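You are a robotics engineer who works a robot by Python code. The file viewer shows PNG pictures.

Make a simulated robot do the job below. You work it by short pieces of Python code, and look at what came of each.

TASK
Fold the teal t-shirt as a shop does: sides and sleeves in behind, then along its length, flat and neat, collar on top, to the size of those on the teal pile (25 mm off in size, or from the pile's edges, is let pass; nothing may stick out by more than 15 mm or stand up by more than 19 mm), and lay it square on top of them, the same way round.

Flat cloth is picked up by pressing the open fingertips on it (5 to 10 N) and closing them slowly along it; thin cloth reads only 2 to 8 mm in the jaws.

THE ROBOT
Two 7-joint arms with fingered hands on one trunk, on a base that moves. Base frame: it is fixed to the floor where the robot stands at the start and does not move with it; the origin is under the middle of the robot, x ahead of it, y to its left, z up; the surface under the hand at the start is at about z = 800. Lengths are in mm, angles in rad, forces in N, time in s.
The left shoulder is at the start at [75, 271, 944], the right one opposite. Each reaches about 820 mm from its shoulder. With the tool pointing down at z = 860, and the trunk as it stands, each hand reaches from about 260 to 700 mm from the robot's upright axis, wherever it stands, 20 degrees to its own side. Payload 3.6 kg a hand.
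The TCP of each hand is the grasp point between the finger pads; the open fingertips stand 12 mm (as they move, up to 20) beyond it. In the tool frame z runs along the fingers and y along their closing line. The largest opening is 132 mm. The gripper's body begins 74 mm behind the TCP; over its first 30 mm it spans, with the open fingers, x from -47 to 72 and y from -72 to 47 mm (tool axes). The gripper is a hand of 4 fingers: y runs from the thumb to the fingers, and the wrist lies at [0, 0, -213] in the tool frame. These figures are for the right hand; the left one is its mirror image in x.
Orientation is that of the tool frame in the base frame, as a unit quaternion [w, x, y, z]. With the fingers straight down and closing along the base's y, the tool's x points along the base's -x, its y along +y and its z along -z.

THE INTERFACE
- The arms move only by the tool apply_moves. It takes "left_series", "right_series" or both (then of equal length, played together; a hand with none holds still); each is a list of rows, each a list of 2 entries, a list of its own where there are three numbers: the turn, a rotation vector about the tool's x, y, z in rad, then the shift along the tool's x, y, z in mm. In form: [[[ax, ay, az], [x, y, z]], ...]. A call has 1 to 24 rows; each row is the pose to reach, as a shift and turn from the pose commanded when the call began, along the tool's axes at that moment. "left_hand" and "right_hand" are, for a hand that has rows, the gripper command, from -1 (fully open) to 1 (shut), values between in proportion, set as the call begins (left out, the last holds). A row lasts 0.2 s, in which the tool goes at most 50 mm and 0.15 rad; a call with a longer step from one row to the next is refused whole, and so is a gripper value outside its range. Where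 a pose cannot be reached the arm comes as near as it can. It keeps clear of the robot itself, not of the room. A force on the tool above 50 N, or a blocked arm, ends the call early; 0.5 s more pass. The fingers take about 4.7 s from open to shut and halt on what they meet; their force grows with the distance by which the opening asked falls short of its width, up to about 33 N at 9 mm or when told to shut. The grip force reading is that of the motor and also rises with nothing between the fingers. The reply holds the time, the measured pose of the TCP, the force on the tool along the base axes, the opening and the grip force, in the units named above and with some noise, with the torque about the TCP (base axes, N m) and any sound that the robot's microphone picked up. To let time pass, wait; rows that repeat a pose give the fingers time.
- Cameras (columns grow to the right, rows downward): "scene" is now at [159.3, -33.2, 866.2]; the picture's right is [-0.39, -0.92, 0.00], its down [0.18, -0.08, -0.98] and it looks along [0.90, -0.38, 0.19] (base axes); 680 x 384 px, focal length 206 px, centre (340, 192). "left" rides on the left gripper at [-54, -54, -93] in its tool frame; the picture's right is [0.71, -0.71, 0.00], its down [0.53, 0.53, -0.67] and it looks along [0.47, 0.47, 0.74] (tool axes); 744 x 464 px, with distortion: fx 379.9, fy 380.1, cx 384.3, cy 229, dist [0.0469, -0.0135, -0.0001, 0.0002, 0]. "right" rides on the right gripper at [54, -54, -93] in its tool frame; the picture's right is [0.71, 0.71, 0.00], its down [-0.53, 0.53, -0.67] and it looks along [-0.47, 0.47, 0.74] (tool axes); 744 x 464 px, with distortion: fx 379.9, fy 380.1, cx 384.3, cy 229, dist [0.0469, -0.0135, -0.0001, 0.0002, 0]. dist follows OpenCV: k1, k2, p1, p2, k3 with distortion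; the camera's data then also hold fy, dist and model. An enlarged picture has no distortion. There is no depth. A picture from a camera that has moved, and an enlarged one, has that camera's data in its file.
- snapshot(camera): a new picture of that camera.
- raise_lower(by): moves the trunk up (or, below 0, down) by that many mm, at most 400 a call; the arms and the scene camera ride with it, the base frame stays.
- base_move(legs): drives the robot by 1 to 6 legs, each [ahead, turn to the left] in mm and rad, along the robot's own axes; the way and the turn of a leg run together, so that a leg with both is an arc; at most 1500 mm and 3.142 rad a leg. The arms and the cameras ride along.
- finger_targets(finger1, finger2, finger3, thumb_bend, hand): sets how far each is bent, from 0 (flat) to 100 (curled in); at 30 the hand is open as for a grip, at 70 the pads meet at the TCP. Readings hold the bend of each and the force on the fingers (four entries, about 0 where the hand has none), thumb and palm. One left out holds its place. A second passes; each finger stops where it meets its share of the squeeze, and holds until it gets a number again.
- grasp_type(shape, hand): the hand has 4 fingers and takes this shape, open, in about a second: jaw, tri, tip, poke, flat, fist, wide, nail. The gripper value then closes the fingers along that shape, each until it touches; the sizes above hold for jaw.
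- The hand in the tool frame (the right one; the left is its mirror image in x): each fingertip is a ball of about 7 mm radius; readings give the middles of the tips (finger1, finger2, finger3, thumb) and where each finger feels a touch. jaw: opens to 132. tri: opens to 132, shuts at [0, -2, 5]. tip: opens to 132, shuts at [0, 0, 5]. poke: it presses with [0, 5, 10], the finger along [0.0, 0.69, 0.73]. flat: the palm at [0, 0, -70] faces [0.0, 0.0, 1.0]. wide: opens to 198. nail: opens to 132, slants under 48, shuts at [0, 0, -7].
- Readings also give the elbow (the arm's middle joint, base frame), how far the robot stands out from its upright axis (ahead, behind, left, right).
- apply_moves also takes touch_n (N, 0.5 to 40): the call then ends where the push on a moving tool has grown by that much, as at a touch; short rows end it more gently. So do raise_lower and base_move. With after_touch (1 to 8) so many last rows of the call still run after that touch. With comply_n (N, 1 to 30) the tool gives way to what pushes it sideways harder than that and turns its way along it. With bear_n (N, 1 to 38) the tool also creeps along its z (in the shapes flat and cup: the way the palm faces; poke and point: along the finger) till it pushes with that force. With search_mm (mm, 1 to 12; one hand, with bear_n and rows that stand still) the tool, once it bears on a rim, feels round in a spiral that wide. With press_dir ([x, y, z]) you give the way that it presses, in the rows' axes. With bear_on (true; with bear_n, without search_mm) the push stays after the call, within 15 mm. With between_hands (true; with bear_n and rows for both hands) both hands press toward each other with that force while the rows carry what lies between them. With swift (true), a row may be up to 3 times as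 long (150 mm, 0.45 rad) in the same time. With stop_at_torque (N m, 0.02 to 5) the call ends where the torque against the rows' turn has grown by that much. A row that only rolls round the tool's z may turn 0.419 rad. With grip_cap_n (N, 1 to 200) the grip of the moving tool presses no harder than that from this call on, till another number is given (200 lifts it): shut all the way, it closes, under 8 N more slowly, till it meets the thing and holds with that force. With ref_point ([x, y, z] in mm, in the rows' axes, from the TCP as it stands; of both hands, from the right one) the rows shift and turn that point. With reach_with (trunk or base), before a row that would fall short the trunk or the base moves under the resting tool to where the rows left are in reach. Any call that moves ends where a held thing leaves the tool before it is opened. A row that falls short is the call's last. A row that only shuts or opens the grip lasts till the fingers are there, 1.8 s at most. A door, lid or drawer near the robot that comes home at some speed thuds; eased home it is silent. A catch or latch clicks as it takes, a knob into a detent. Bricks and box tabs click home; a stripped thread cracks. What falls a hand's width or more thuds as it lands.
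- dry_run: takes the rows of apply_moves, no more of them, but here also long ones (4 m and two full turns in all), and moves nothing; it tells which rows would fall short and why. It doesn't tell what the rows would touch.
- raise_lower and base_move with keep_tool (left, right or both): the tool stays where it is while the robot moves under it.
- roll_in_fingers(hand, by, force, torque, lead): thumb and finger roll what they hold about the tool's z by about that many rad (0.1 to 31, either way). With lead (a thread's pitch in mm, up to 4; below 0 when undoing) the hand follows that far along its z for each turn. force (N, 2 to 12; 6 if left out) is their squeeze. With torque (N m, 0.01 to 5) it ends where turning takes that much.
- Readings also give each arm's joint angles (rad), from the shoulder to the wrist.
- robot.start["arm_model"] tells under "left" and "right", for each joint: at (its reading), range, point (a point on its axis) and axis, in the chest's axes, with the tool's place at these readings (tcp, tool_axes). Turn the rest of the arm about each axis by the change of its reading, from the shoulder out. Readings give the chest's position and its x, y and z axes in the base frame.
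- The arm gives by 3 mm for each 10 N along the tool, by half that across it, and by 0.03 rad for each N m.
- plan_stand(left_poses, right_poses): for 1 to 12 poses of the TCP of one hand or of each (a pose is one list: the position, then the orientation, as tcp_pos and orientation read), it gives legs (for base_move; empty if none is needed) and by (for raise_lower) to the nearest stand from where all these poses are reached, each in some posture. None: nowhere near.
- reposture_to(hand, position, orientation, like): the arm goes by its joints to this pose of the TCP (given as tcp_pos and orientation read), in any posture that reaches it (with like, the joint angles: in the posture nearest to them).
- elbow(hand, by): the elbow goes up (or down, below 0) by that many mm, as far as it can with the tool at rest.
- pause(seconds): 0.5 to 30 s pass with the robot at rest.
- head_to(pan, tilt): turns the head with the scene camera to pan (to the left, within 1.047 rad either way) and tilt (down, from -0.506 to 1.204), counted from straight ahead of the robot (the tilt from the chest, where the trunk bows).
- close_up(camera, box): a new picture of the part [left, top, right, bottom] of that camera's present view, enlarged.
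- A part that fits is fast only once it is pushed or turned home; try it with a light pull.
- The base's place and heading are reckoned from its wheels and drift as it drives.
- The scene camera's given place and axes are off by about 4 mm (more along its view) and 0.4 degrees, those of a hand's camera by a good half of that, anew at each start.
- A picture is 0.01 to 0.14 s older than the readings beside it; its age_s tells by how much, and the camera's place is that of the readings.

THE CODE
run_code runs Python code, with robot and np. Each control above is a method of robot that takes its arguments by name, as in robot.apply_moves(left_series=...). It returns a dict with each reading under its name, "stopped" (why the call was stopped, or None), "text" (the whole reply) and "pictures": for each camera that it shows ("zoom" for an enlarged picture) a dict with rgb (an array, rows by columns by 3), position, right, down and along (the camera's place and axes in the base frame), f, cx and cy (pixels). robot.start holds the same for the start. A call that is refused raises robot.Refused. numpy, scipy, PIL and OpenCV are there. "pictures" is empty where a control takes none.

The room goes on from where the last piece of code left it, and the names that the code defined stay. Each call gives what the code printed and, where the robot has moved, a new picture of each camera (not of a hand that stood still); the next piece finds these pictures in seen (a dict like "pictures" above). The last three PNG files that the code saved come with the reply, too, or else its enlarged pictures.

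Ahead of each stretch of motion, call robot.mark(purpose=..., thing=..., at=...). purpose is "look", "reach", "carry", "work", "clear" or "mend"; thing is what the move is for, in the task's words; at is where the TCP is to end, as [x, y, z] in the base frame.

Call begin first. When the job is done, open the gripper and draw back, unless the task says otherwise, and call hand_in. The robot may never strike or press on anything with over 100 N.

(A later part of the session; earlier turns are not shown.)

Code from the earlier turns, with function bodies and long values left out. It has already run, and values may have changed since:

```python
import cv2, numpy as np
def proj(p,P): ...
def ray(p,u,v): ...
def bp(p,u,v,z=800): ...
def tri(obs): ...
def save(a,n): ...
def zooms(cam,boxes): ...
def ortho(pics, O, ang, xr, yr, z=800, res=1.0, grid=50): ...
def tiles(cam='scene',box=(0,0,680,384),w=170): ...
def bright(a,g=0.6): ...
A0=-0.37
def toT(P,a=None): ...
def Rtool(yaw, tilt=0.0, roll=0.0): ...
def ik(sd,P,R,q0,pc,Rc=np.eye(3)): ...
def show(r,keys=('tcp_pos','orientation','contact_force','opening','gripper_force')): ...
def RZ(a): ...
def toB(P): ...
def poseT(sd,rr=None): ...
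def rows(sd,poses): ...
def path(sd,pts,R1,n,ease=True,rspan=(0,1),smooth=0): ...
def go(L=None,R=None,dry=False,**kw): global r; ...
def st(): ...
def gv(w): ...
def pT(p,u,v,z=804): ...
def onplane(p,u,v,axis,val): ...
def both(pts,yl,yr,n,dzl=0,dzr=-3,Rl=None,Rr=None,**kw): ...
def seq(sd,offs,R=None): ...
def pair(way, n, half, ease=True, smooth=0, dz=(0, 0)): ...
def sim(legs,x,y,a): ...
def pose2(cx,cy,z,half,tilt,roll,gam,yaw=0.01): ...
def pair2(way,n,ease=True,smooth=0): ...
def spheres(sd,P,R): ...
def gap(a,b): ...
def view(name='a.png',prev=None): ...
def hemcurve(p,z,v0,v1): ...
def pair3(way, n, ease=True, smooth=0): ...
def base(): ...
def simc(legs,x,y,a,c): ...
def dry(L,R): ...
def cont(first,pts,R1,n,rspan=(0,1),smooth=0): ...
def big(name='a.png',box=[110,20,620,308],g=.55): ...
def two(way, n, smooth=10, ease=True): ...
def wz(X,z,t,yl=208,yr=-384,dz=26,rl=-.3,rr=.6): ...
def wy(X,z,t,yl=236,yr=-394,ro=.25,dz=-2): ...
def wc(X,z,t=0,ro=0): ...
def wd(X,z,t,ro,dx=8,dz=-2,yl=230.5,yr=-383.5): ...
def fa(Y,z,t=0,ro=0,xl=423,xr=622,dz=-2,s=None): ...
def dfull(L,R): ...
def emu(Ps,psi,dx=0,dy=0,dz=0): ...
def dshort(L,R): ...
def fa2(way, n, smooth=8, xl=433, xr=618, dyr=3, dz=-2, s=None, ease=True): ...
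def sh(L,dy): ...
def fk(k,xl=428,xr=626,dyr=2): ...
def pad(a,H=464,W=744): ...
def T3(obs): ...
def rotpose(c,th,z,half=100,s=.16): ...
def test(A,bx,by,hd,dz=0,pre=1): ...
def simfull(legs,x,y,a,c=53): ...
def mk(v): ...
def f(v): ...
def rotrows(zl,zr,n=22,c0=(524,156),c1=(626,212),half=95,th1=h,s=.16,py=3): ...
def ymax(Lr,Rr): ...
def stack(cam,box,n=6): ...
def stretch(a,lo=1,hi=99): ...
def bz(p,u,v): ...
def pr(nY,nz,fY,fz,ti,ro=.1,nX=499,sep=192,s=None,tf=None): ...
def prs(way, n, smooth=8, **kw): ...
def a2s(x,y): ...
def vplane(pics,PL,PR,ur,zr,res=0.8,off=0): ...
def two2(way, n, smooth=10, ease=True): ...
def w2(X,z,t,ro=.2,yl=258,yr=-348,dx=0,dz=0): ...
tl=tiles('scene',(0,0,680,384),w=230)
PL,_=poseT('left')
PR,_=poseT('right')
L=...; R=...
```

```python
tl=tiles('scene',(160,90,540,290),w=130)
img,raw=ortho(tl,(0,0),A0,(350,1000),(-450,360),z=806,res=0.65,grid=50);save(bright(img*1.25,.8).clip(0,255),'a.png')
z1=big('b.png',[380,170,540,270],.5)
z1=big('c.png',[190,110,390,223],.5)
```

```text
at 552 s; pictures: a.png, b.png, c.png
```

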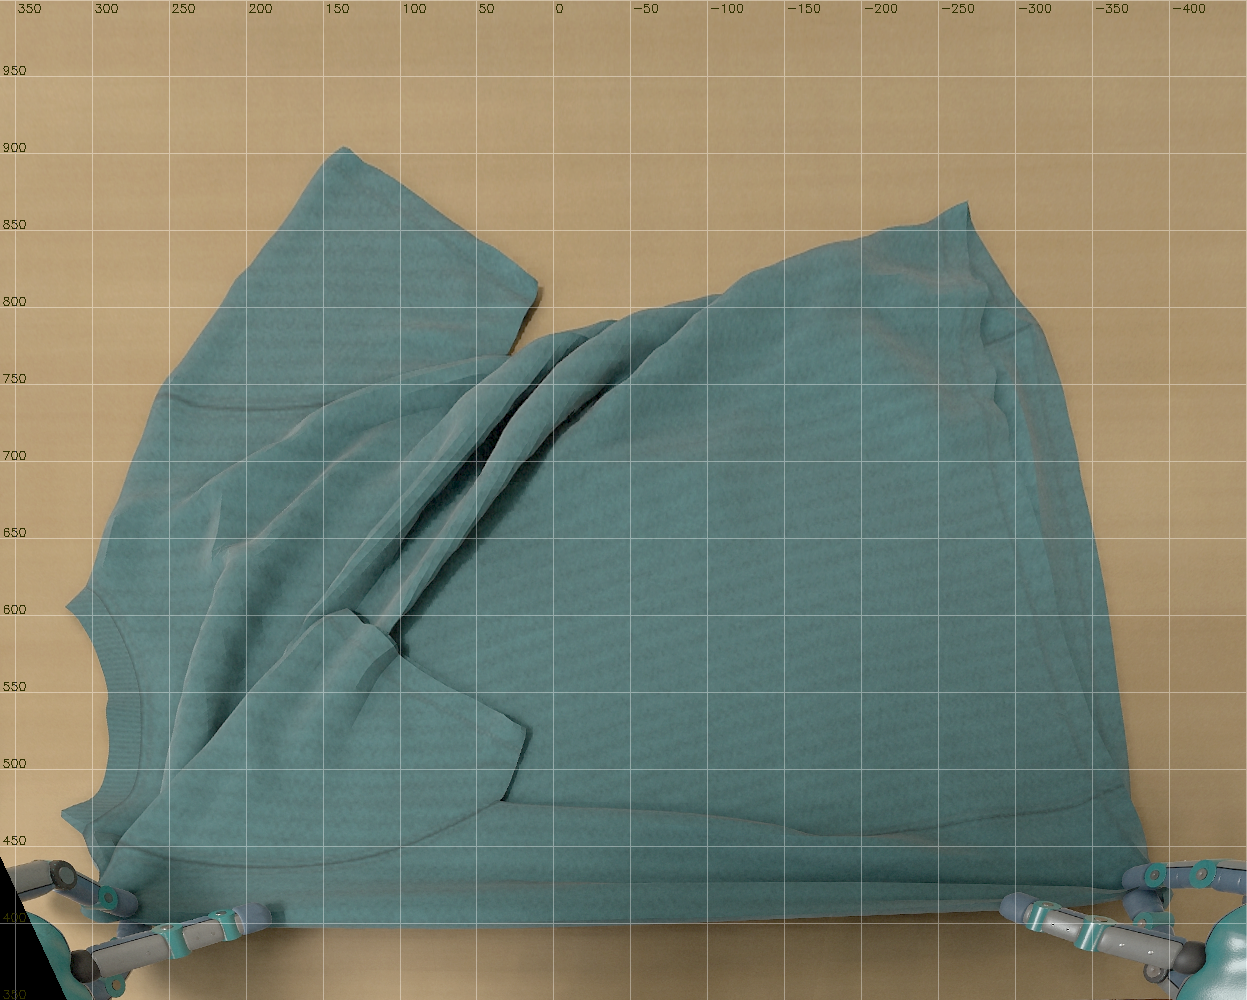

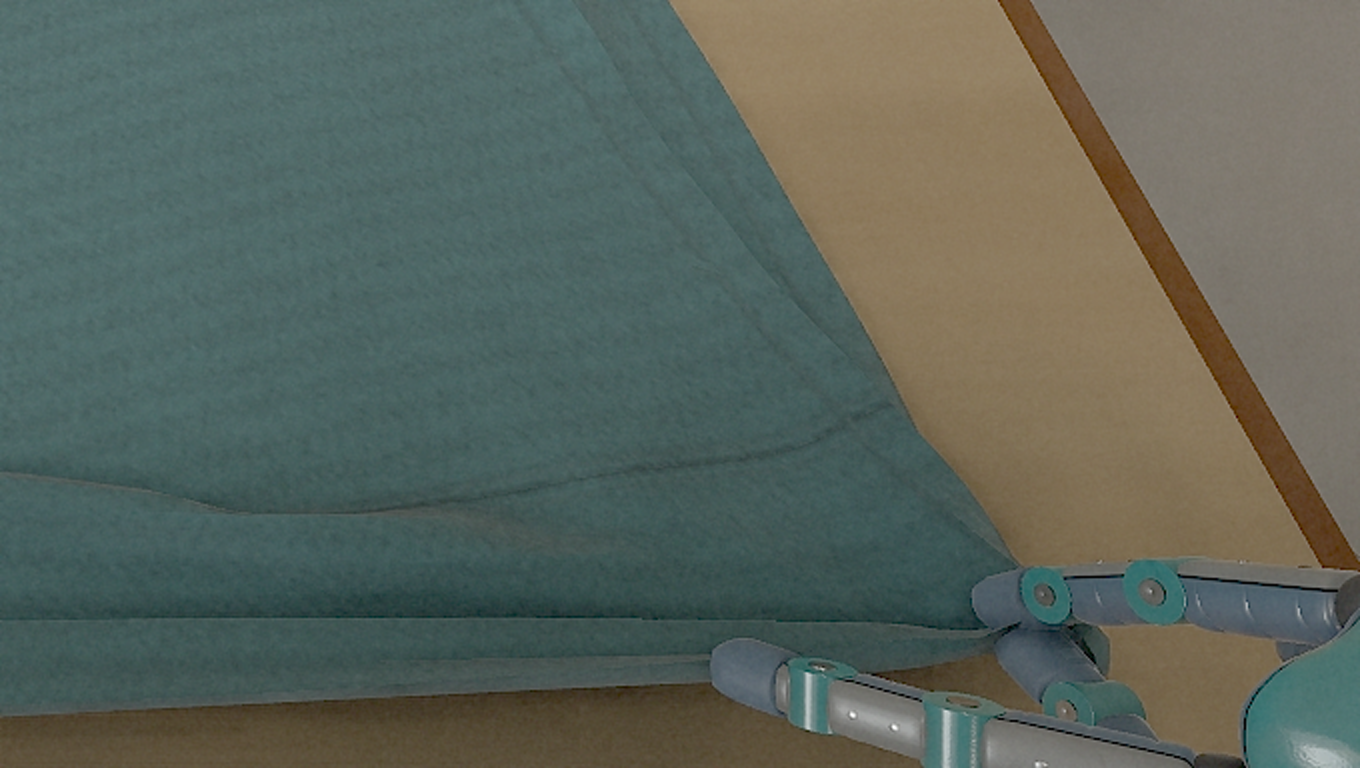

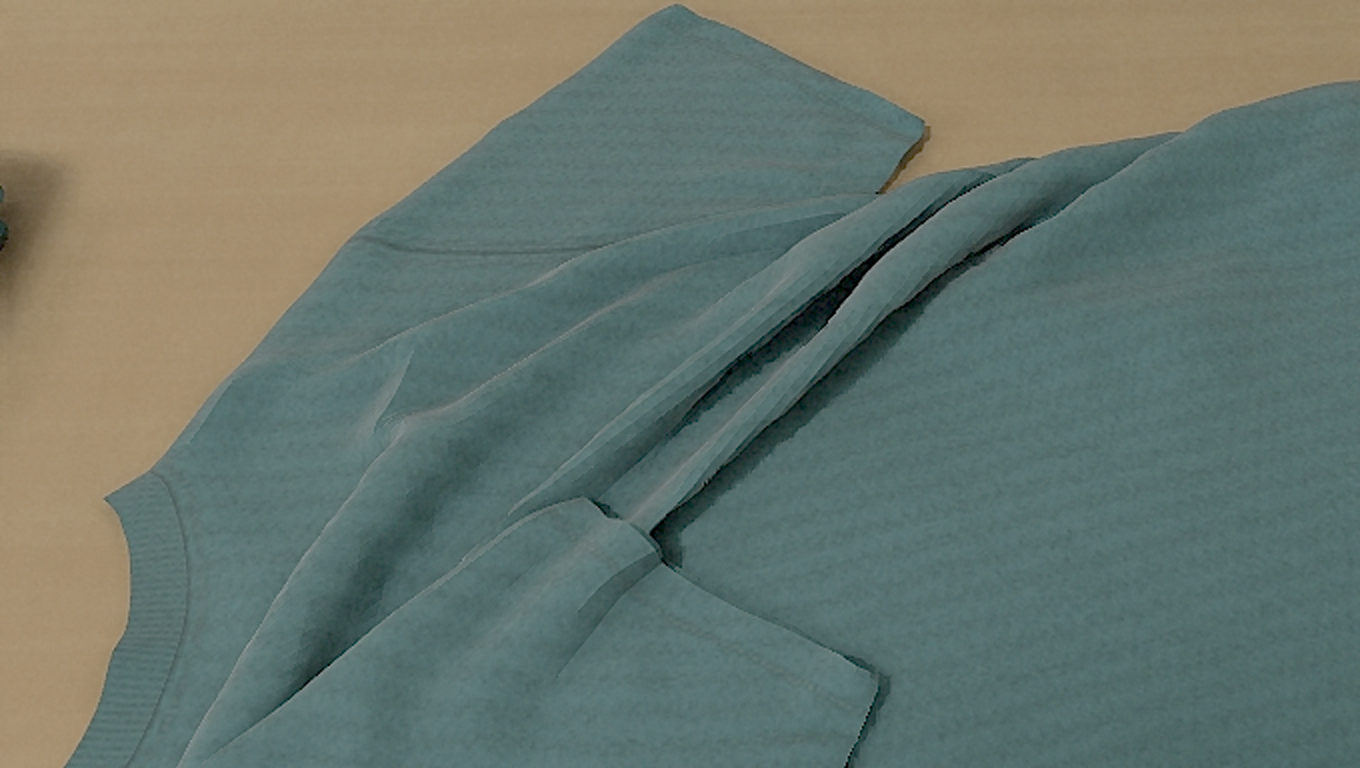

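```python
robot.mark(purpose="mend",thing="teal t-shirt (take its side seam at the hem)",at=toB([485,-345,815]).round().tolist())
PR,RR=poseT('right')
R=seq('right',[[0,0,0],[-1,0,0],[-2,0,1],[-4,0,2],[-7,0,4],[-12,0,7]])
R=cont(R,[PR+[-32,0,35],[420,-343,900],[470,-343,875]],Rtool(0,0,0),10,smooth=15)
print(dshort(seq('left',[[0,0,0]]*len(R)),R))
go(None,R,right_hand=gv(36))
tl=tiles('scene',(400,170,560,280),w=100)
img,raw=ortho(tl,(0,0),A0,(360,620),(-440,-140),z=808,res=0.3,grid=25);save(bright(img*1.25,.8).clip(0,255),'a.png')
```

```text
every row is in reach
t 557.3 stopped None chest [130.1, -80.7, 1380.4]
  left [401.2 255.7 838.6] z [ 0.56 -0.1  -0.82] y [-0.83  0.   -0.56] F [ 0.2 -0.6  0. ] open 0.0 grip 33.0 ff [0.0, 0.1, 0.0, 0.0, 0.0, 0.0]
  right [ 470.2 -343.6  874.1] z [ 0.  0. -1.] y [1. 0. 0.] F [ 0.   0.5 -0.3] open 35.4 grip 0.0 ff [0.1, 0.1, 0.0, 0.0, 0.1, 0.0]
  > right joints allow a turn about the tool's z of: [3.316, -4.887]
  > stops so far: 1
at 557 s; pictures: scene, right, a.png
```

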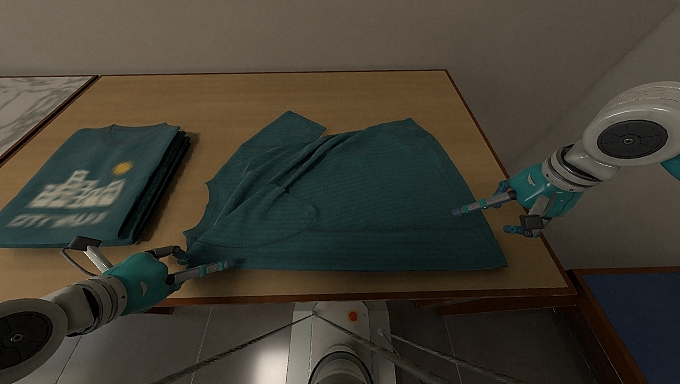

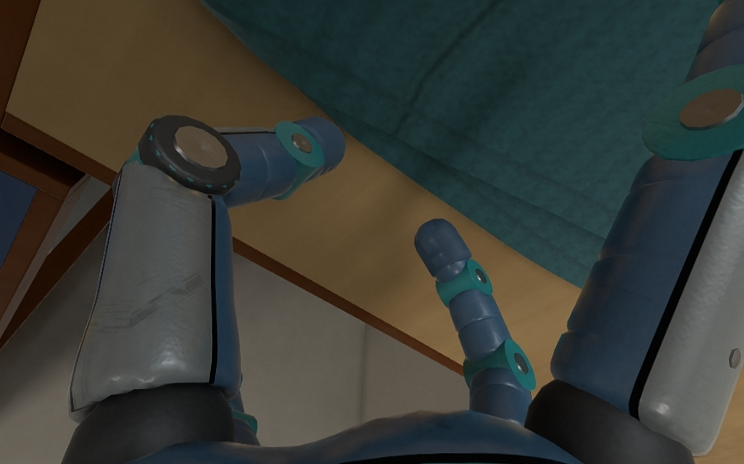

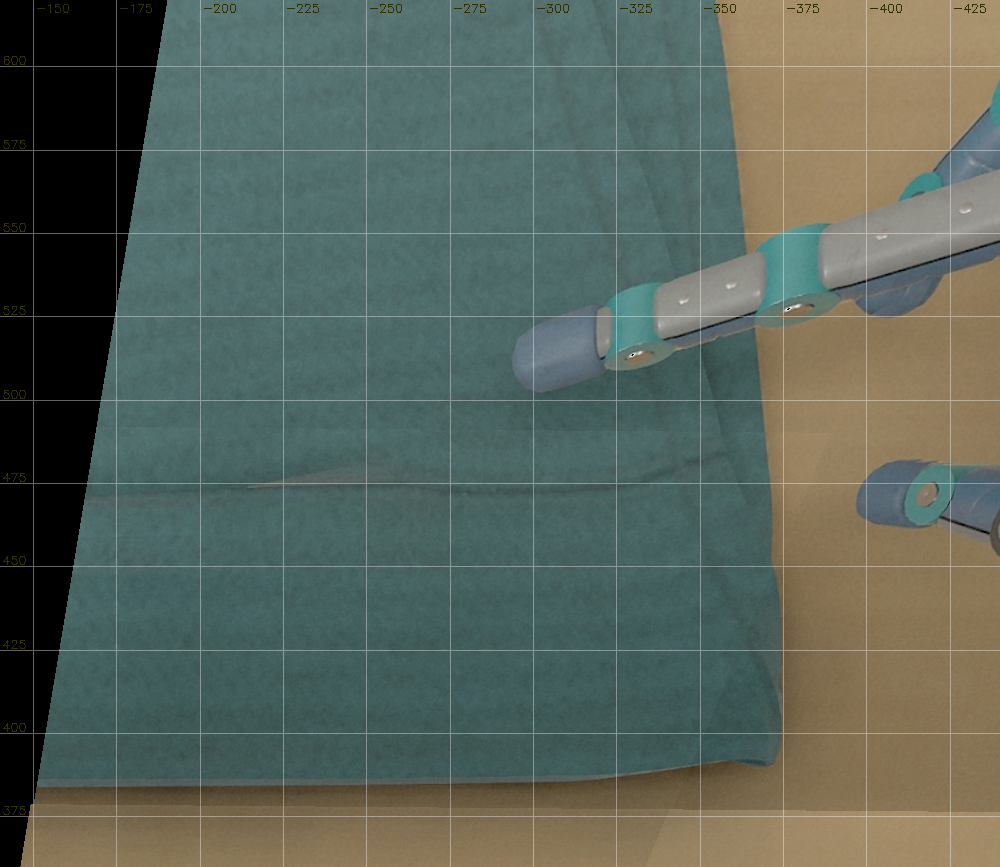

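```python
pr_=seen['right'];print([pT(pr_,*uv,806) for uv in [(396,137),(418,92),(440,62)]])
P=(pT(pr_,414,100,806)+np.array([476,-338,806]))/2;print(P)
R=path('right',[[P[0],P[1],835]],Rtool(0),5)
go(None,R)
go(None,seq('right',[[0,0,-3*i] for i in range(1,11)]),touch_n=3.5)
go(None,seq('right',[[0,0,0]]*9),right_hand=1,bear_n=3)
go(None,path('right',[poseT('right')[0]+[-15,0,70]],None,7))
z1=big('a.png',[420,180,580,280],.5)
```

```text
[array([ 482.4, -348.4,  806. ]), array([ 473.8, -327. ,  806. ]), array([ 470.9, -312.5,  806. ])]
[ 475.6  -334.25  806.  ]
t 558.8 stopped None chest [130.2, -80.7, 1380.4]
  left [401.2 255.7 838.6] z [ 0.56 -0.1  -0.82] y [-0.83  0.   -0.56] F [ 0.4 -0.4  0. ] open 0.0 grip 33.2 ff [0.0, 0.0, 0.1, 0.0, 0.1, 0.0]
  right [ 476.  -334.4  834.6] z [-0.01 -0.   -1.  ] y [ 1.    0.   -0.01] F [0.  0.4 0.1] open 35.4 grip 0.0 ff [0.0, 0.0, 0.0, 0.1, 0.1, 0.0]
  > right joints allow a turn about the tool's z of: [3.142, -4.887]
  > stops so far: 1
t 561.2 stopped stopped in row 10 (right hand): the force on the tool changed by as much as was asked; the commanded pose now lies on the row's line, as far along as the tool got chest [129.9, -80.5, 1380.4]
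  left [401.1 255.7 838.6] z [ 0.56 -0.1  -0.82] y [-0.83  0.   -0.56] F [ 0.3 -0.3  0.1] open 0.0 grip 32.8 ff [0.0, 0.1, 0.0, 0.0, 0.0, 0.0]
  right [ 476.2 -334.6  813.7] z [-0.  0. -1.] y [ 1.  0. -0.] F [0.5 0.5 0.7] open 35.9 grip 0.0 ff [0.1, 0.0, 0.0, 0.0, 0.0, 0.0]
  > right joints allow a turn about the tool's z of: [3.316, -4.887]
  > stops so far: 1
  > stopped in row 10 (right hand): the force on the tool changed by as much as was asked; the commanded pose now lies on the row's line, as far along as the tool got
t 565.0 stopped None chest [129.9, -80.4, 1380.5]
  left [400.9 255.8 838.7] z [ 0.56 -0.1  -0.82] y [-0.83  0.   -0.56] F [ 0.4 -0.3 -0.1] open 0.0 grip 33.5 ff [0.1, 0.1, 0.0, 0.0, 0.1, 0.0]
  right [ 475.8 -334.4  814.1] z [-0. -0. -1.] y [ 1.  0. -0.] F [-0.6  0.5  2.9] open 0.0 grip 32.8 ff [0.0, 0.0, 0.0, 0.0, 0.1, 0.0]
  > right joints allow a turn about the tool's z of: [3.316, -4.887]
  > stops so far: 1
t 566.8 stopped None chest [130.1, -80.6, 1380.4]
  left [401.2 255.8 838.6] z [ 0.56 -0.1  -0.82] y [-0.83  0.   -0.56] F [ 0.1 -0.1  0.2] open 0.0 grip 33.0 ff [0.0, 0.1, 0.1, 0.1, 0.0, 0.0]
  right [ 461.2 -333.9  882.8] z [-0.  0. -1.] y [ 1.  0. -0.] F [ 0.3  1.1 -0.7] open 0.0 grip 33.1 ff [0.0, 0.1, 0.1, 0.0, 0.1, 0.0]
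  > right joints allow a turn about the tool's z of: [3.142, -4.887]
  > stops so far: 1
at 567 s; pictures: scene, right, a.png
```

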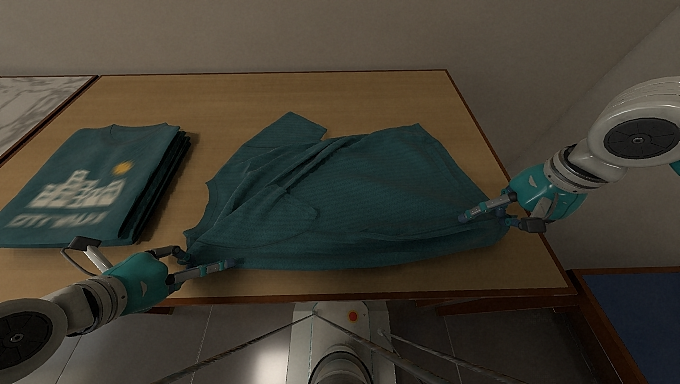

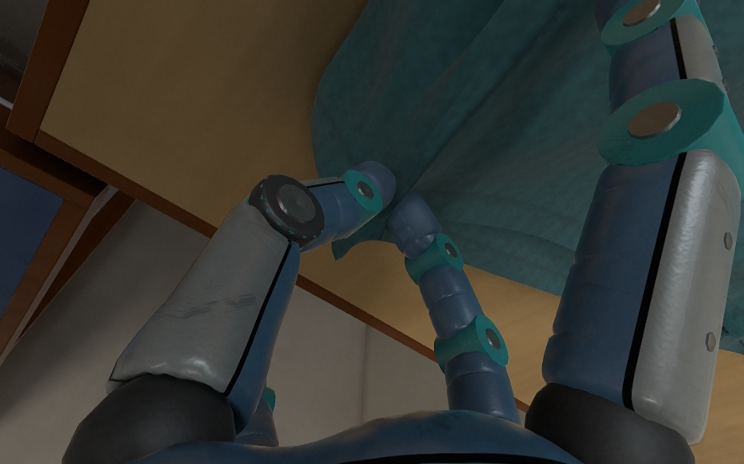

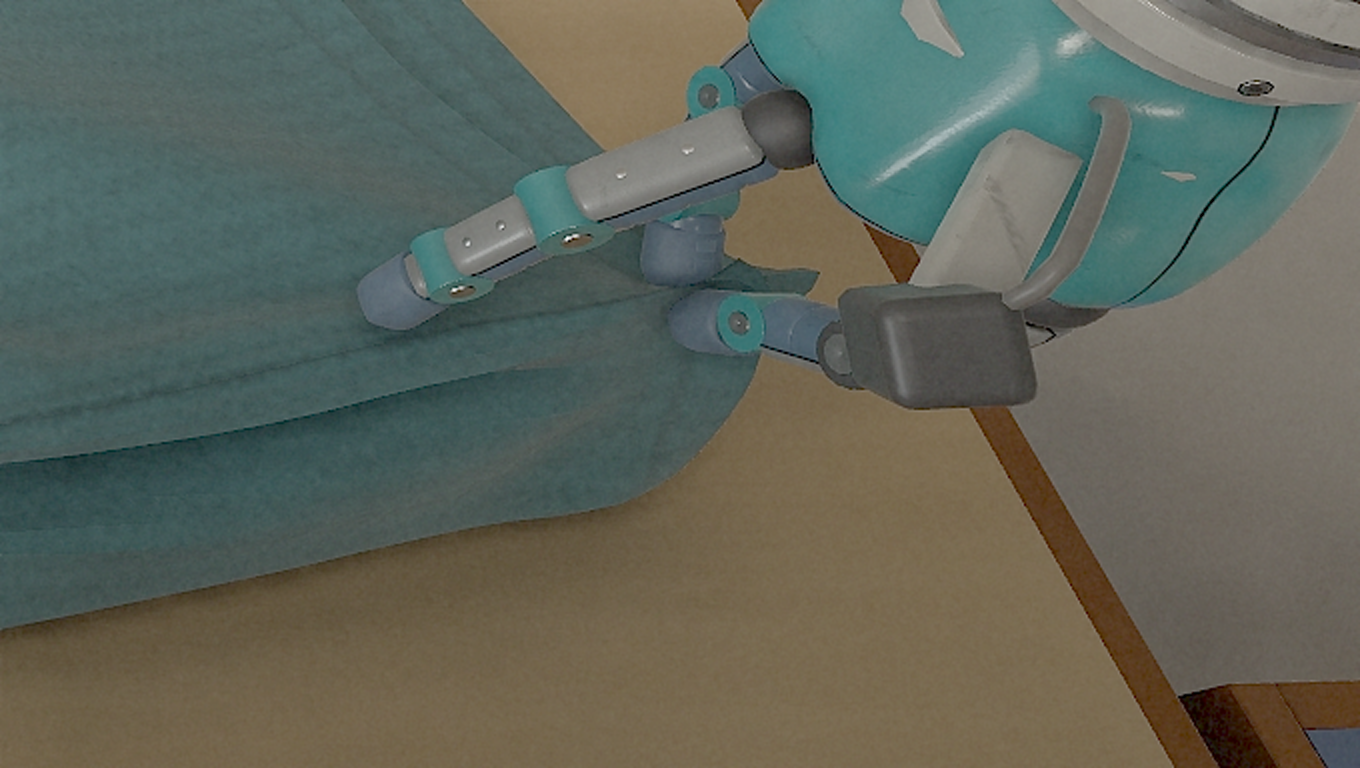

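```python
robot.mark(purpose="mend",thing="teal t-shirt (hang it from its side seam to take out the twist)",at=toB([930,258,1390]).round().tolist())
PL,_=poseT('left');PR,_=poseT('right')
W=[(PL[0],PL[1],PL[2],.6,-.1,PR[0],PR[1],PR[2],0,0),(450,256,920,.6,-.15,450,-340,1010,.3,.1),(650,257,1140,.8,-.2,650,-346,1240,.8,.2),(850,258,1360,1.0,-.2,850,-348,1460,1.1,.2),(925,258,1390,1.05,-.2,925,-348,1490,1.2,.2)]
L,R=two2(W,24,smooth=25)
print(dshort(L,R));go(L,R)
r=robot.head_to(pan=0.0,tilt=0.4)
tl=tiles('scene',(150,0,560,300),w=200)
tl=tiles('scene',(150,0,560,300),w=200)
save(vplane(tl,poseT('left')[0],poseT('right')[0],(-120,720),(800,1530),res=.8,off=3),'a.png')
```

```text
every row is in reach
t 573.1 stopped None chest [131.0, -81.0, 1380.8]
  left [ 925.6  257.  1389.6] z [ 0.85 -0.2  -0.49] y [-0.5   0.   -0.87] F [ 0.3 -0.6 -0.6] open 0.0 grip 32.6 ff [0.1, 0.1, 0.1, 0.1, 0.1, 0.0]
  right [ 924.4 -346.8 1490.8] z [ 0.91  0.2  -0.36] y [ 0.36 -0.    0.93] F [ 1.8  1.8 -3.1] open 0.0 grip 32.8 ff [0.0, 0.1, 0.0, 0.0, 0.1, 0.0]
  > left joints allow a turn about the tool's z of: [3.316, -3.142]
  > right joints allow a turn about the tool's z of: [3.84, -3.142]
  > stops so far: 1
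at 576 s; pictures: scene, right, left, a.png
```

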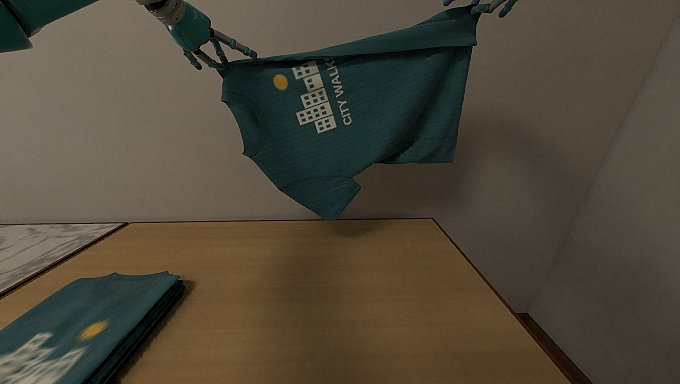

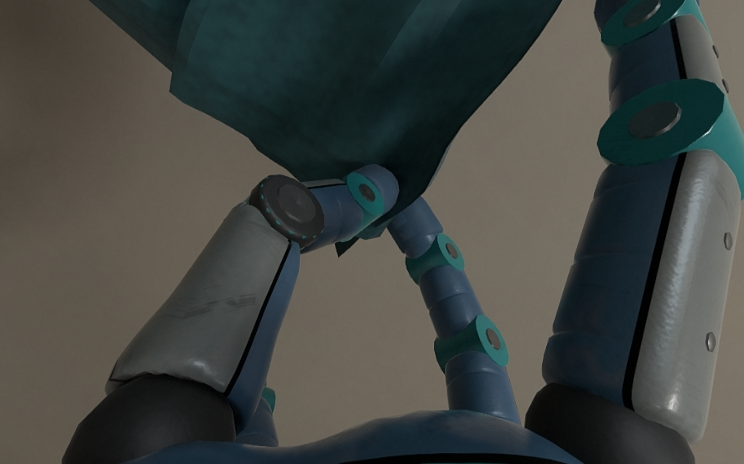

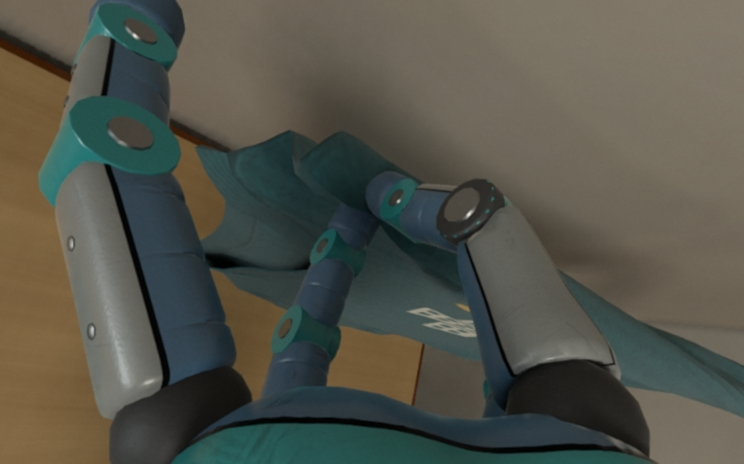

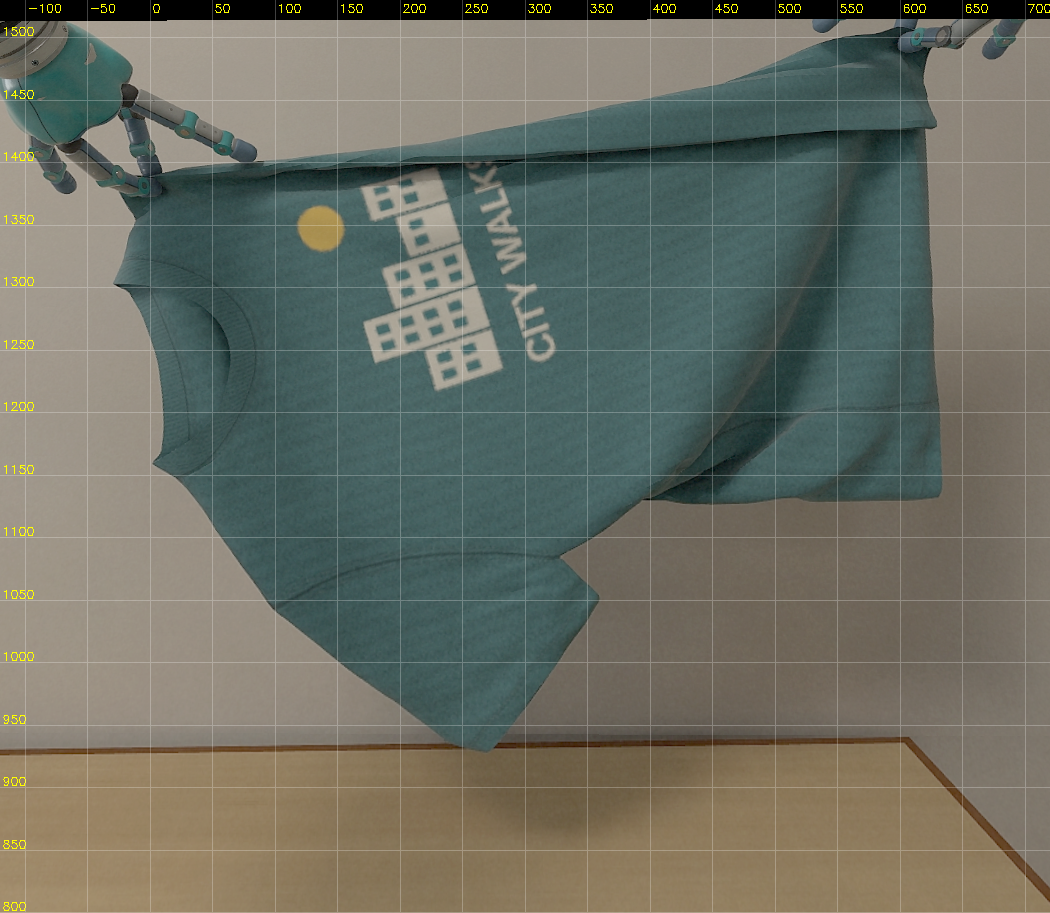

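```python
robot.mark(purpose="mend",thing="teal t-shirt (lay it back face down)",at=toB([400,255,838]).round().tolist())
PL,_=poseT('left');PR,_=poseT('right')
W=[(PL[0],PL[1],PL[2],1.05,-.2,PR[0],PR[1],PR[2],1.2,.2),(940,258,1370,1.05,-.2,940,-349,1330,1.05,.2),(940,258,1335,1.05,-.2,940,-349,1260,1.0,.2),(870,258,1250,1.0,-.2,890,-349,1185,.95,.2),(660,257,1050,.85,-.2,700,-348,1000,.8,.2)]
L,R=two2(W,20,smooth=15)
print(dshort(L,R));go(L,R)
PL,_=poseT('left');PR,_=poseT('right')
W=[(PL[0],PL[1],PL[2],.85,-.2,PR[0],PR[1],PR[2],.8,.2),(530,256,930,.75,-.15,590,-347,905,.6,.15),(440,256,860,.65,-.1,515,-346,850,.45,.1),(400,255,838,.6,-.1,480,-345,835,.35,.05)]
L,R=two2(W,14,smooth=15)
print(dshort(L,R));go(L,R)
r=robot.head_to(pan=0.0,tilt=1.0)
tl=tiles('scene',(160,90,540,290),w=130)
img,raw=ortho(tl,(0,0),A0,(350,1000),(-450,360),z=804,res=0.65,grid=50);save(bright(img*1.25,.8).clip(0,255),'a.png')
```

```text
every row is in reach
t 580.9 stopped None chest [130.5, -80.7, 1380.4]
  left [ 659.6  256.9 1049.7] z [ 0.74 -0.19 -0.65] y [-0.66 -0.   -0.75] F [ 0.4 -1.  -0.4] open 0.0 grip 32.9 ff [0.1, 0.0, 0.0, 0.0, 0.0, 0.0]
  right [ 700.7 -350.1  999.7] z [ 0.7   0.2  -0.68] y [0.7  0.   0.72] F [ 1.1  1.7 -2.1] open 0.0 grip 32.7 ff [0.0, 0.0, 0.1, 0.0, 0.0, 0.1]
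  > left joints allow a turn about the tool's z of: [4.363, -3.316]
  > right joints allow a turn about the tool's z of: [2.967, -5.934]
  > stops so far: 1
every row is in reach
t 584.3 stopped None chest [130.1, -80.4, 1381.0]
  left [399.7 256.3 838.6] z [ 0.56 -0.1  -0.82] y [-0.82  0.   -0.57] F [ 0.3 -0.3  0. ] open 0.0 grip 33.3 ff [0.1, 0.0, 0.0, 0.0, 0.0, 0.0]
  right [ 479.5 -345.8  835. ] z [ 0.34  0.04 -0.94] y [0.94 0.01 0.34] F [ 0.7  1.6 -0.7] open 0.0 grip 33.2 ff [0.0, 0.0, 0.1, 0.1, 0.1, 0.1]
  > left joints allow a turn about the tool's z of: [2.618, -0.175]
  > right joints allow a turn about the tool's z of: [2.443, -5.585]
  > stops so far: 1
at 586 s; pictures: scene, right, left, a.png
```

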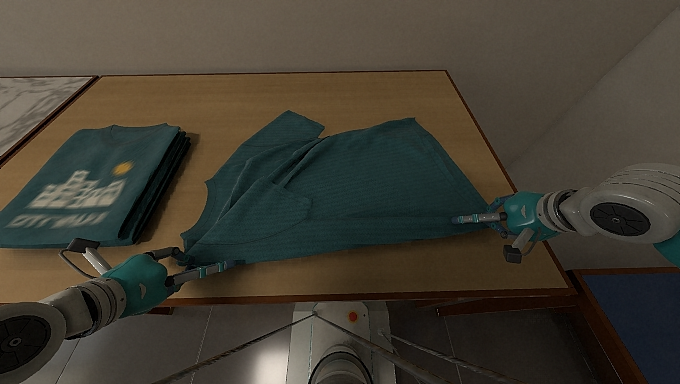

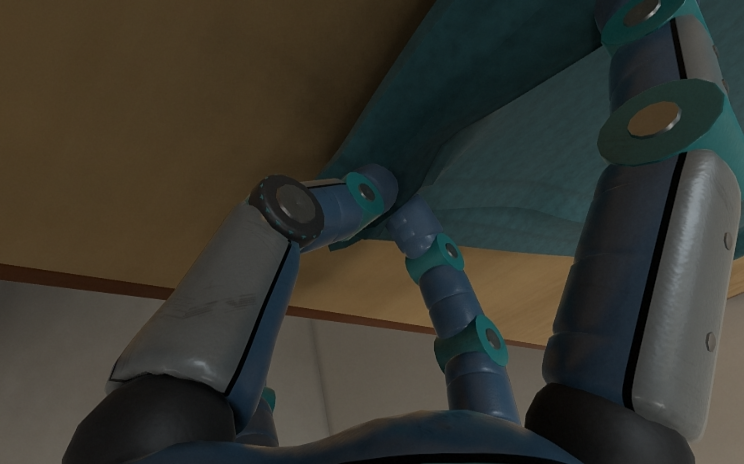

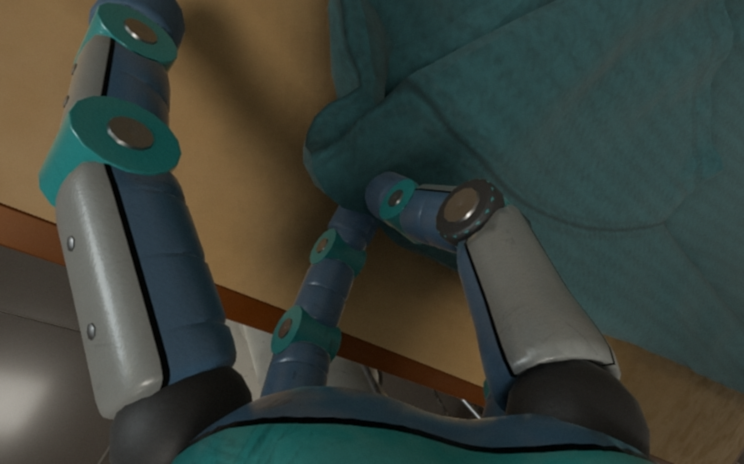

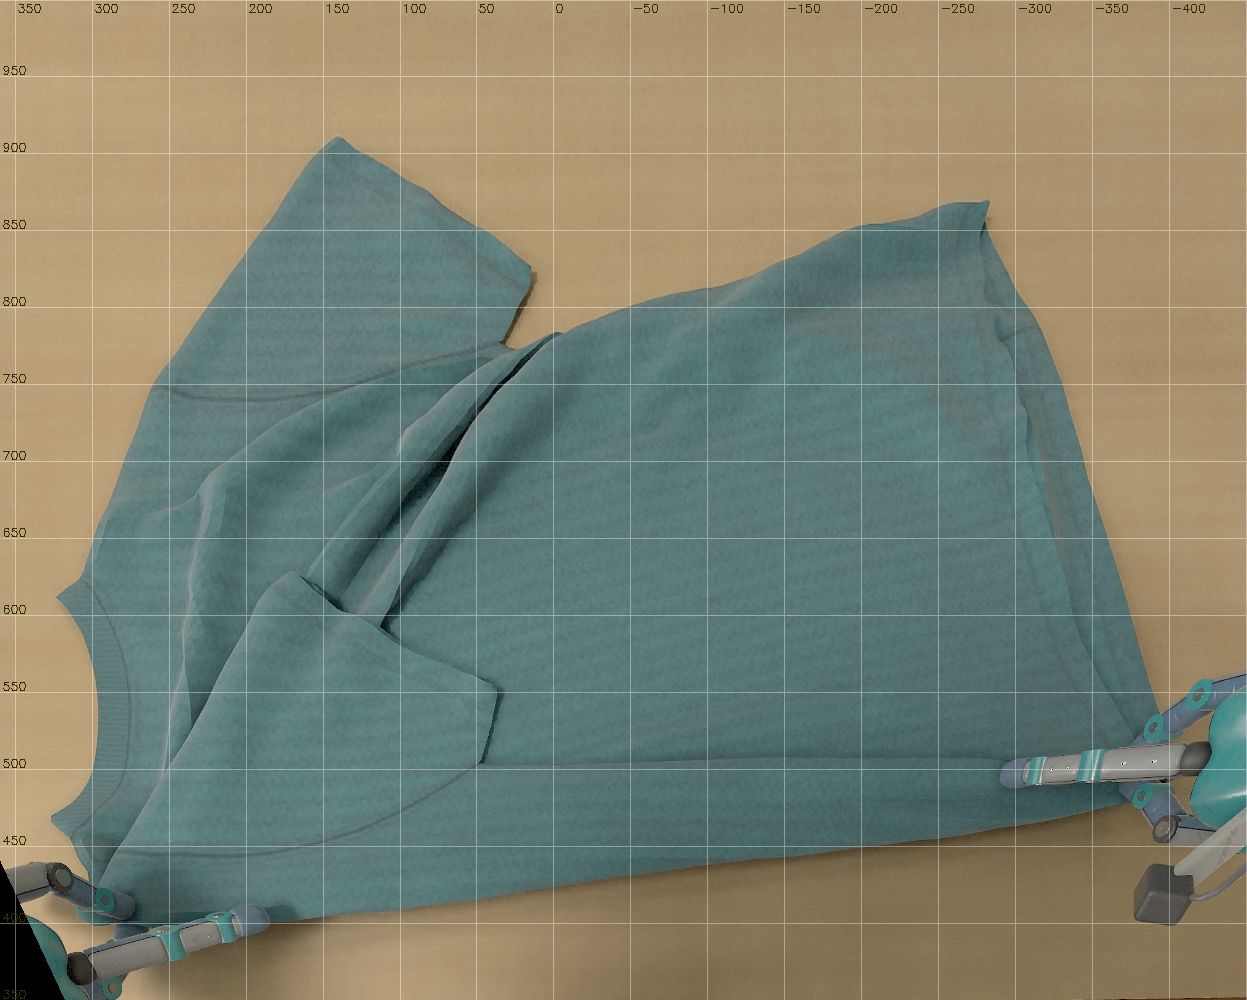

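```python
st()
robot.mark(purpose="mend",thing="teal t-shirt (free its side seam from the lower panel)",at=toB([520,-350,815]).round().tolist())
PR,RR=poseT('right')
R=seq('right',[[-2,0,-3],[-4,0,-6],[-6,0,-7],[-8,0,-7],[-10,0,-5],[-13,0,0]])
R=cont(R,[PR+[-20,0,35],[500,-345,880]],Rtool(-0.35,0,0),8,smooth=15)
print(dshort(seq('left',[[0,0,0]]*len(R)),R))
go(None,R,right_hand=gv(46))
zr=stack('right',[200,0,640,270],3)
img,raw=ortho([zr],(0,0),A0,(420,640),(-420,-230),z=805,res=0.25,grid=20);save(bright(img*1.5,.7).clip(0,255),'a.png')
zs=stack('scene',[420,180,540,250],4)
img,raw=ortho([zs],(0,0),A0,(420,640),(-420,-230),z=805,res=0.25,grid=20);save(bright(img*1.3,.7).clip(0,255),'b.png')
```

```text
t 585.8 stopped None chest [129.9, -80.4, 1381.0]
  left [399.7 256.  838.9] z [ 0.56 -0.1  -0.82] y [-0.82  0.   -0.57] F [ 0.5 -0.5  0.1] open 0.0 grip 33.5 ff [0.0, 0.0, 0.0, 0.1, 0.0, 0.0]
  right [ 479.7 -346.   835.1] z [ 0.34  0.04 -0.94] y [0.94 0.01 0.34] F [ 0.7  1.7 -0.7] open 0.0 grip 33.8 ff [0.1, 0.1, 0.0, 0.0, 0.1, 0.1]
  > stops so far: 1
every row is in reach
t 588.9 stopped None chest [130.0, -80.5, 1380.8]
  left [399.7 256.  838.9] z [ 0.56 -0.1  -0.82] y [-0.82  0.   -0.57] F [ 0.8 -0.2  0.2] open 0.0 grip 32.9 ff [0.0, 0.1, 0.0, 0.1, 0.0, 0.0]
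  right [ 499.5 -344.6  879.8] z [-0.  0. -1.] y [ 0.94 -0.35 -0.  ] F [ 0.1  0.5 -0.4] open 45.3 grip 0.1 ff [0.0, 0.0, 0.1, 0.0, 0.0, 0.0]
  > right joints allow a turn about the tool's z of: [2.967, -4.363]
  > stops so far: 1
at 589 s; pictures: scene, right, a.png, b.png
```

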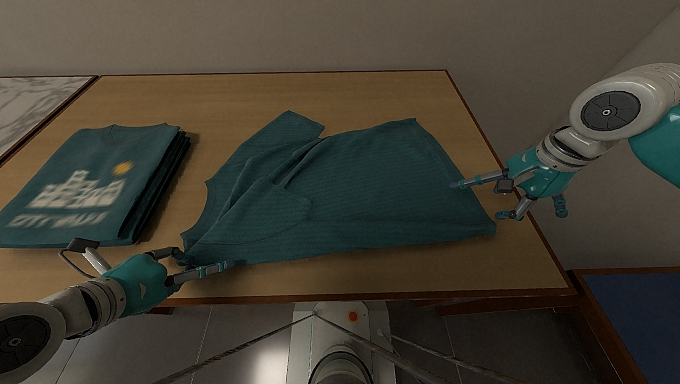

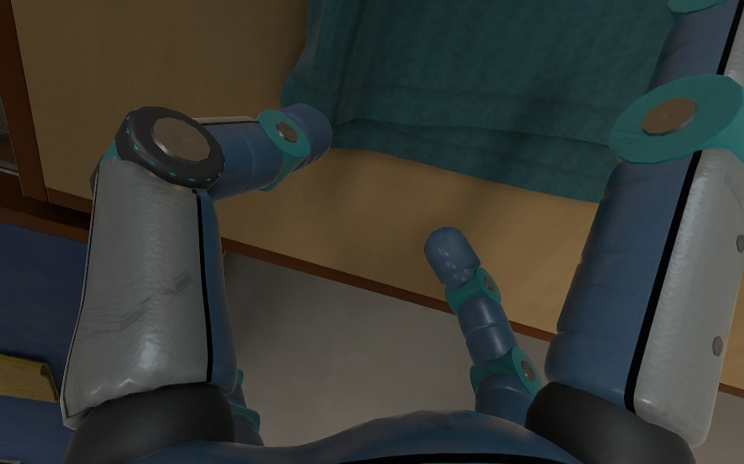

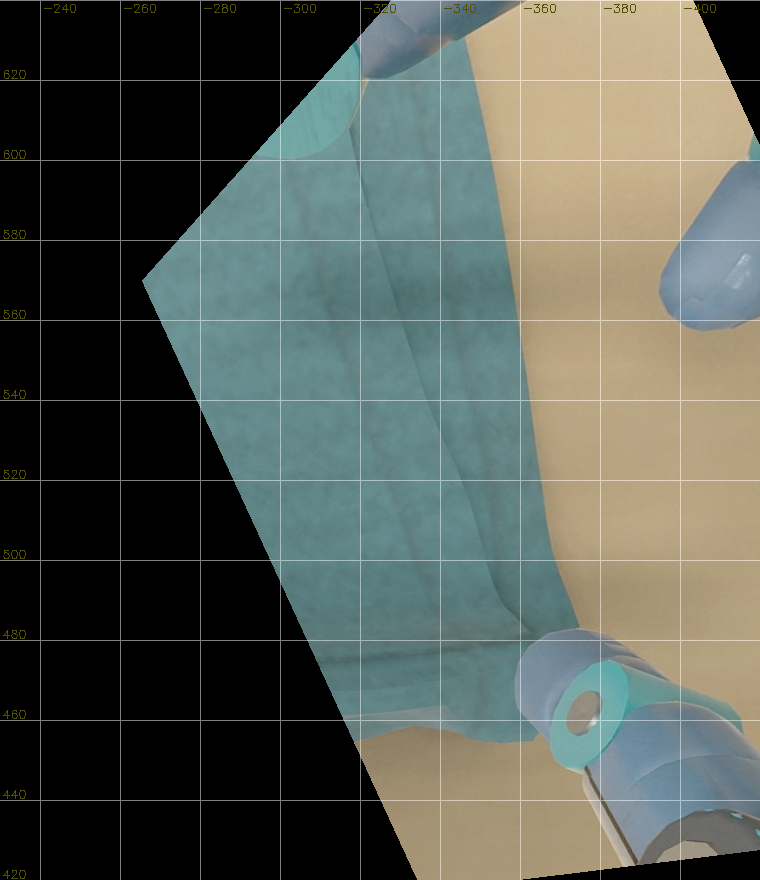

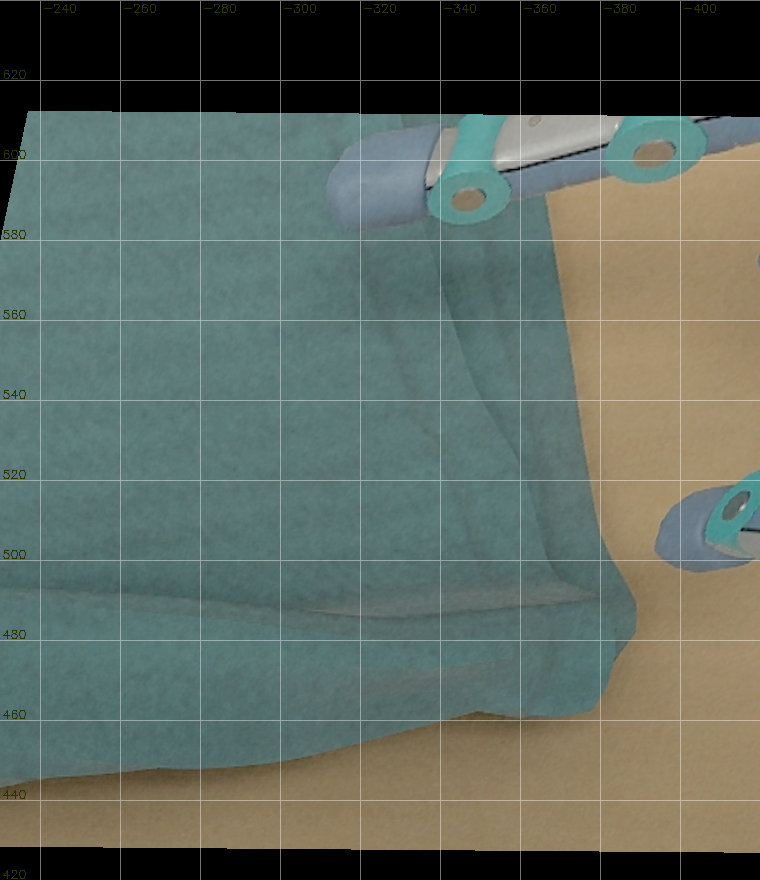

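```python
yw=-0.16
go(None,path('right',[[528,-339,850],[528,-339,828]],Rtool(yw),6),right_hand=gv(47))
go(None,seq('right',[[0,0,-3*i] for i in range(1,9)]),touch_n=4.5)
print(r['right_fingertips'])
d=np.array([np.cos(yw),np.sin(yw),0])
go(None,seq('right',[-d*40*min(1,i/14) for i in range(1,17)]),right_hand=gv(126),bear_n=7)
print(r['right_fingertips'])
z1=big('a.png',[420,170,580,270],.5)
```

```text
t 590.6 stopped None chest [130.0, -80.4, 1380.8]
  left [399.7 256.  838.9] z [ 0.56 -0.1  -0.82] y [-0.82  0.   -0.57] F [ 0.6 -0.3  0.2] open 0.0 grip 32.8 ff [0.1, 0.1, 0.1, 0.1, 0.0, 0.0]
  right [ 528.4 -339.3  828.3] z [-0.  0. -1.] y [ 0.99 -0.16 -0.  ] F [ 0.3  0.6 -0.3] open 45.3 grip 0.1 ff [0.0, 0.1, 0.0, 0.0, 0.1, 0.0]
  > right joints allow a turn about the tool's z of: [3.142, -4.189]
  > stops so far: 1
t 592.4 stopped stopped in row 7 (right hand): the force on the tool changed by as much as was asked; the commanded pose now lies on the row's line, as far along as the tool got chest [129.8, -80.2, 1380.7]
  left [399.5 256.2 838.9] z [ 0.56 -0.1  -0.82] y [-0.82  0.   -0.57] F [ 0.5 -0.2  0.3] open 0.0 grip 33.0 ff [0.0, 0.0, 0.0, 0.0, 0.0, 0.0]
  right [ 528.4 -339.1  814.9] z [-0.  0. -1.] y [ 0.99 -0.16 -0.  ] F [0.4 0.1 1.7] open 46.8 grip 0.1 ff [0.0, 0.0, 0.0, 0.0, 0.0, 0.2]
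  > right joints allow a turn about the tool's z of: [3.142, -4.014]
  > stops so far: 1
  > stopped in row 7 (right hand): the force on the tool changed by as much as was asked; the commanded pose now lies on the row's line, as far along as the tool got
[[92.8, -0.6, -7.1], [0.0, 29.6, 5.9], [-96.3, -0.2, -10.2], [0.6, -30.3, 5.0]]
t 596.1 stopped None chest [129.8, -80.1, 1380.8]
  left [399.5 256.3 838.9] z [ 0.56 -0.1  -0.82] y [-0.82  0.   -0.57] F [ 0.3 -0.3  0.1] open 0.0 grip 33.9 ff [0.0, 0.0, 0.1, 0.0, 0.0, 0.0]
  right [ 490.7 -332.1  811.3] z [ 0.  0. -1.] y [ 0.99 -0.16  0.  ] F [1.3 0.1 6.4] open 112.8 grip 1.0 ff [0.0, 0.0, 0.0, 0.1, 0.0, 0.0]
  > right joints allow a turn about the tool's z of: [2.967, -4.887]
  > stops so far: 1
[[93.6, 0.0, -6.6], [0.3, 66.2, 5.2], [-93.9, 0.1, -7.0], [0.2, -60.2, 5.6]]
at 596 s; pictures: scene, right, a.png
```

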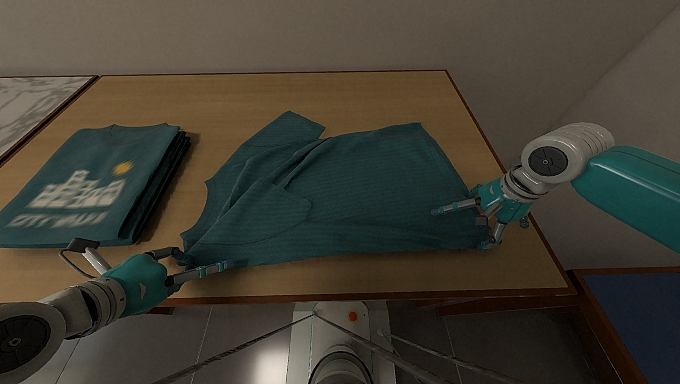

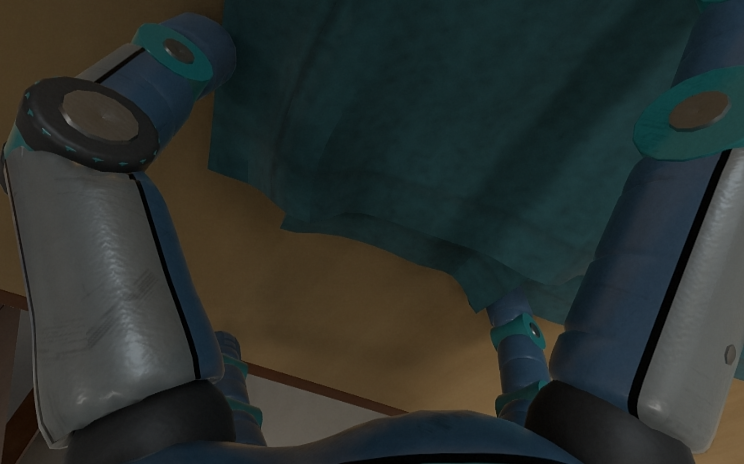

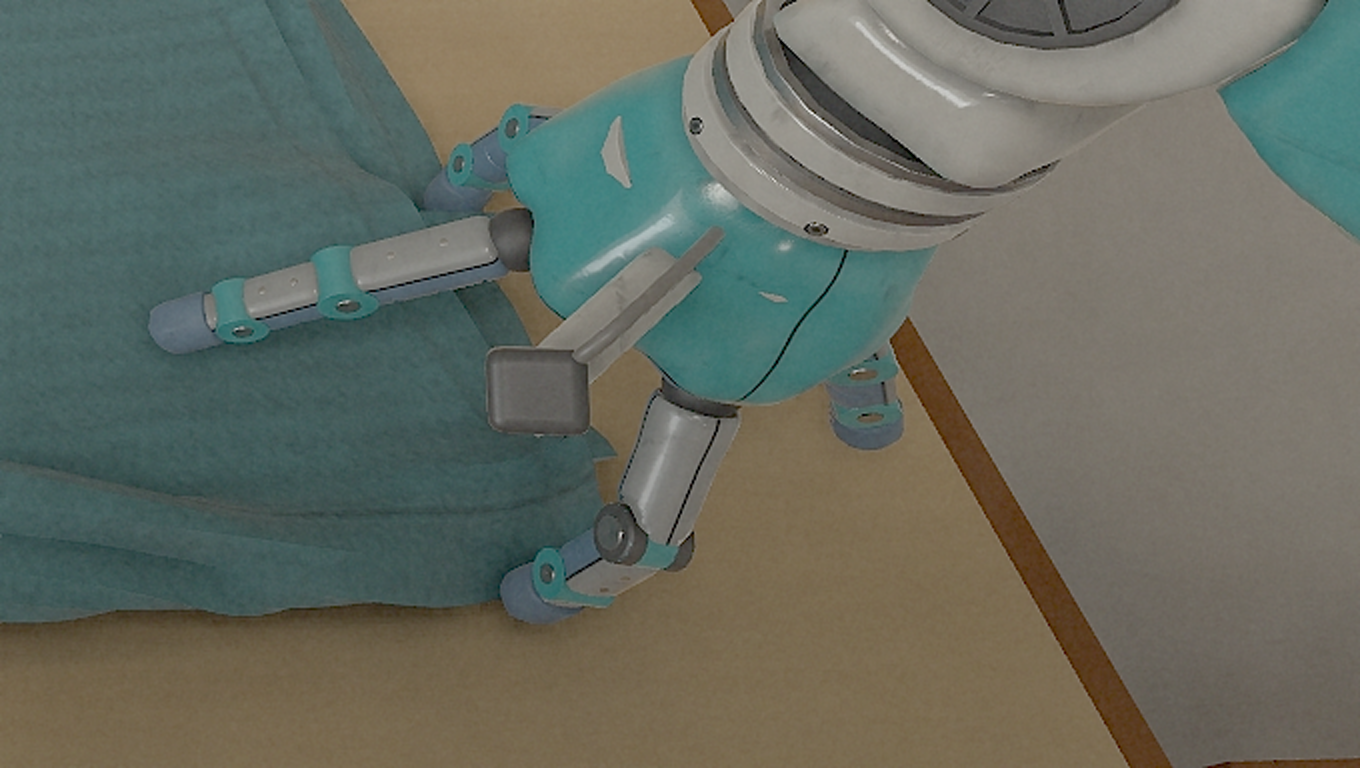

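```python
zr=stack('right',[170,40,600,340],4)
img,raw=ortho([zr],(0,0),A0,(410,600),(-390,-270),z=804,res=0.18,grid=10);save(bright(img*1.8,.7).clip(0,255),'a.png')
save(cv2.resize(bright(zr['f32']*2,.6).clip(0,255),None,fx=1.7,fy=1.7,interpolation=cv2.INTER_CUBIC),'b.png')
```

```text
at 596 s; pictures: a.png, b.png
```

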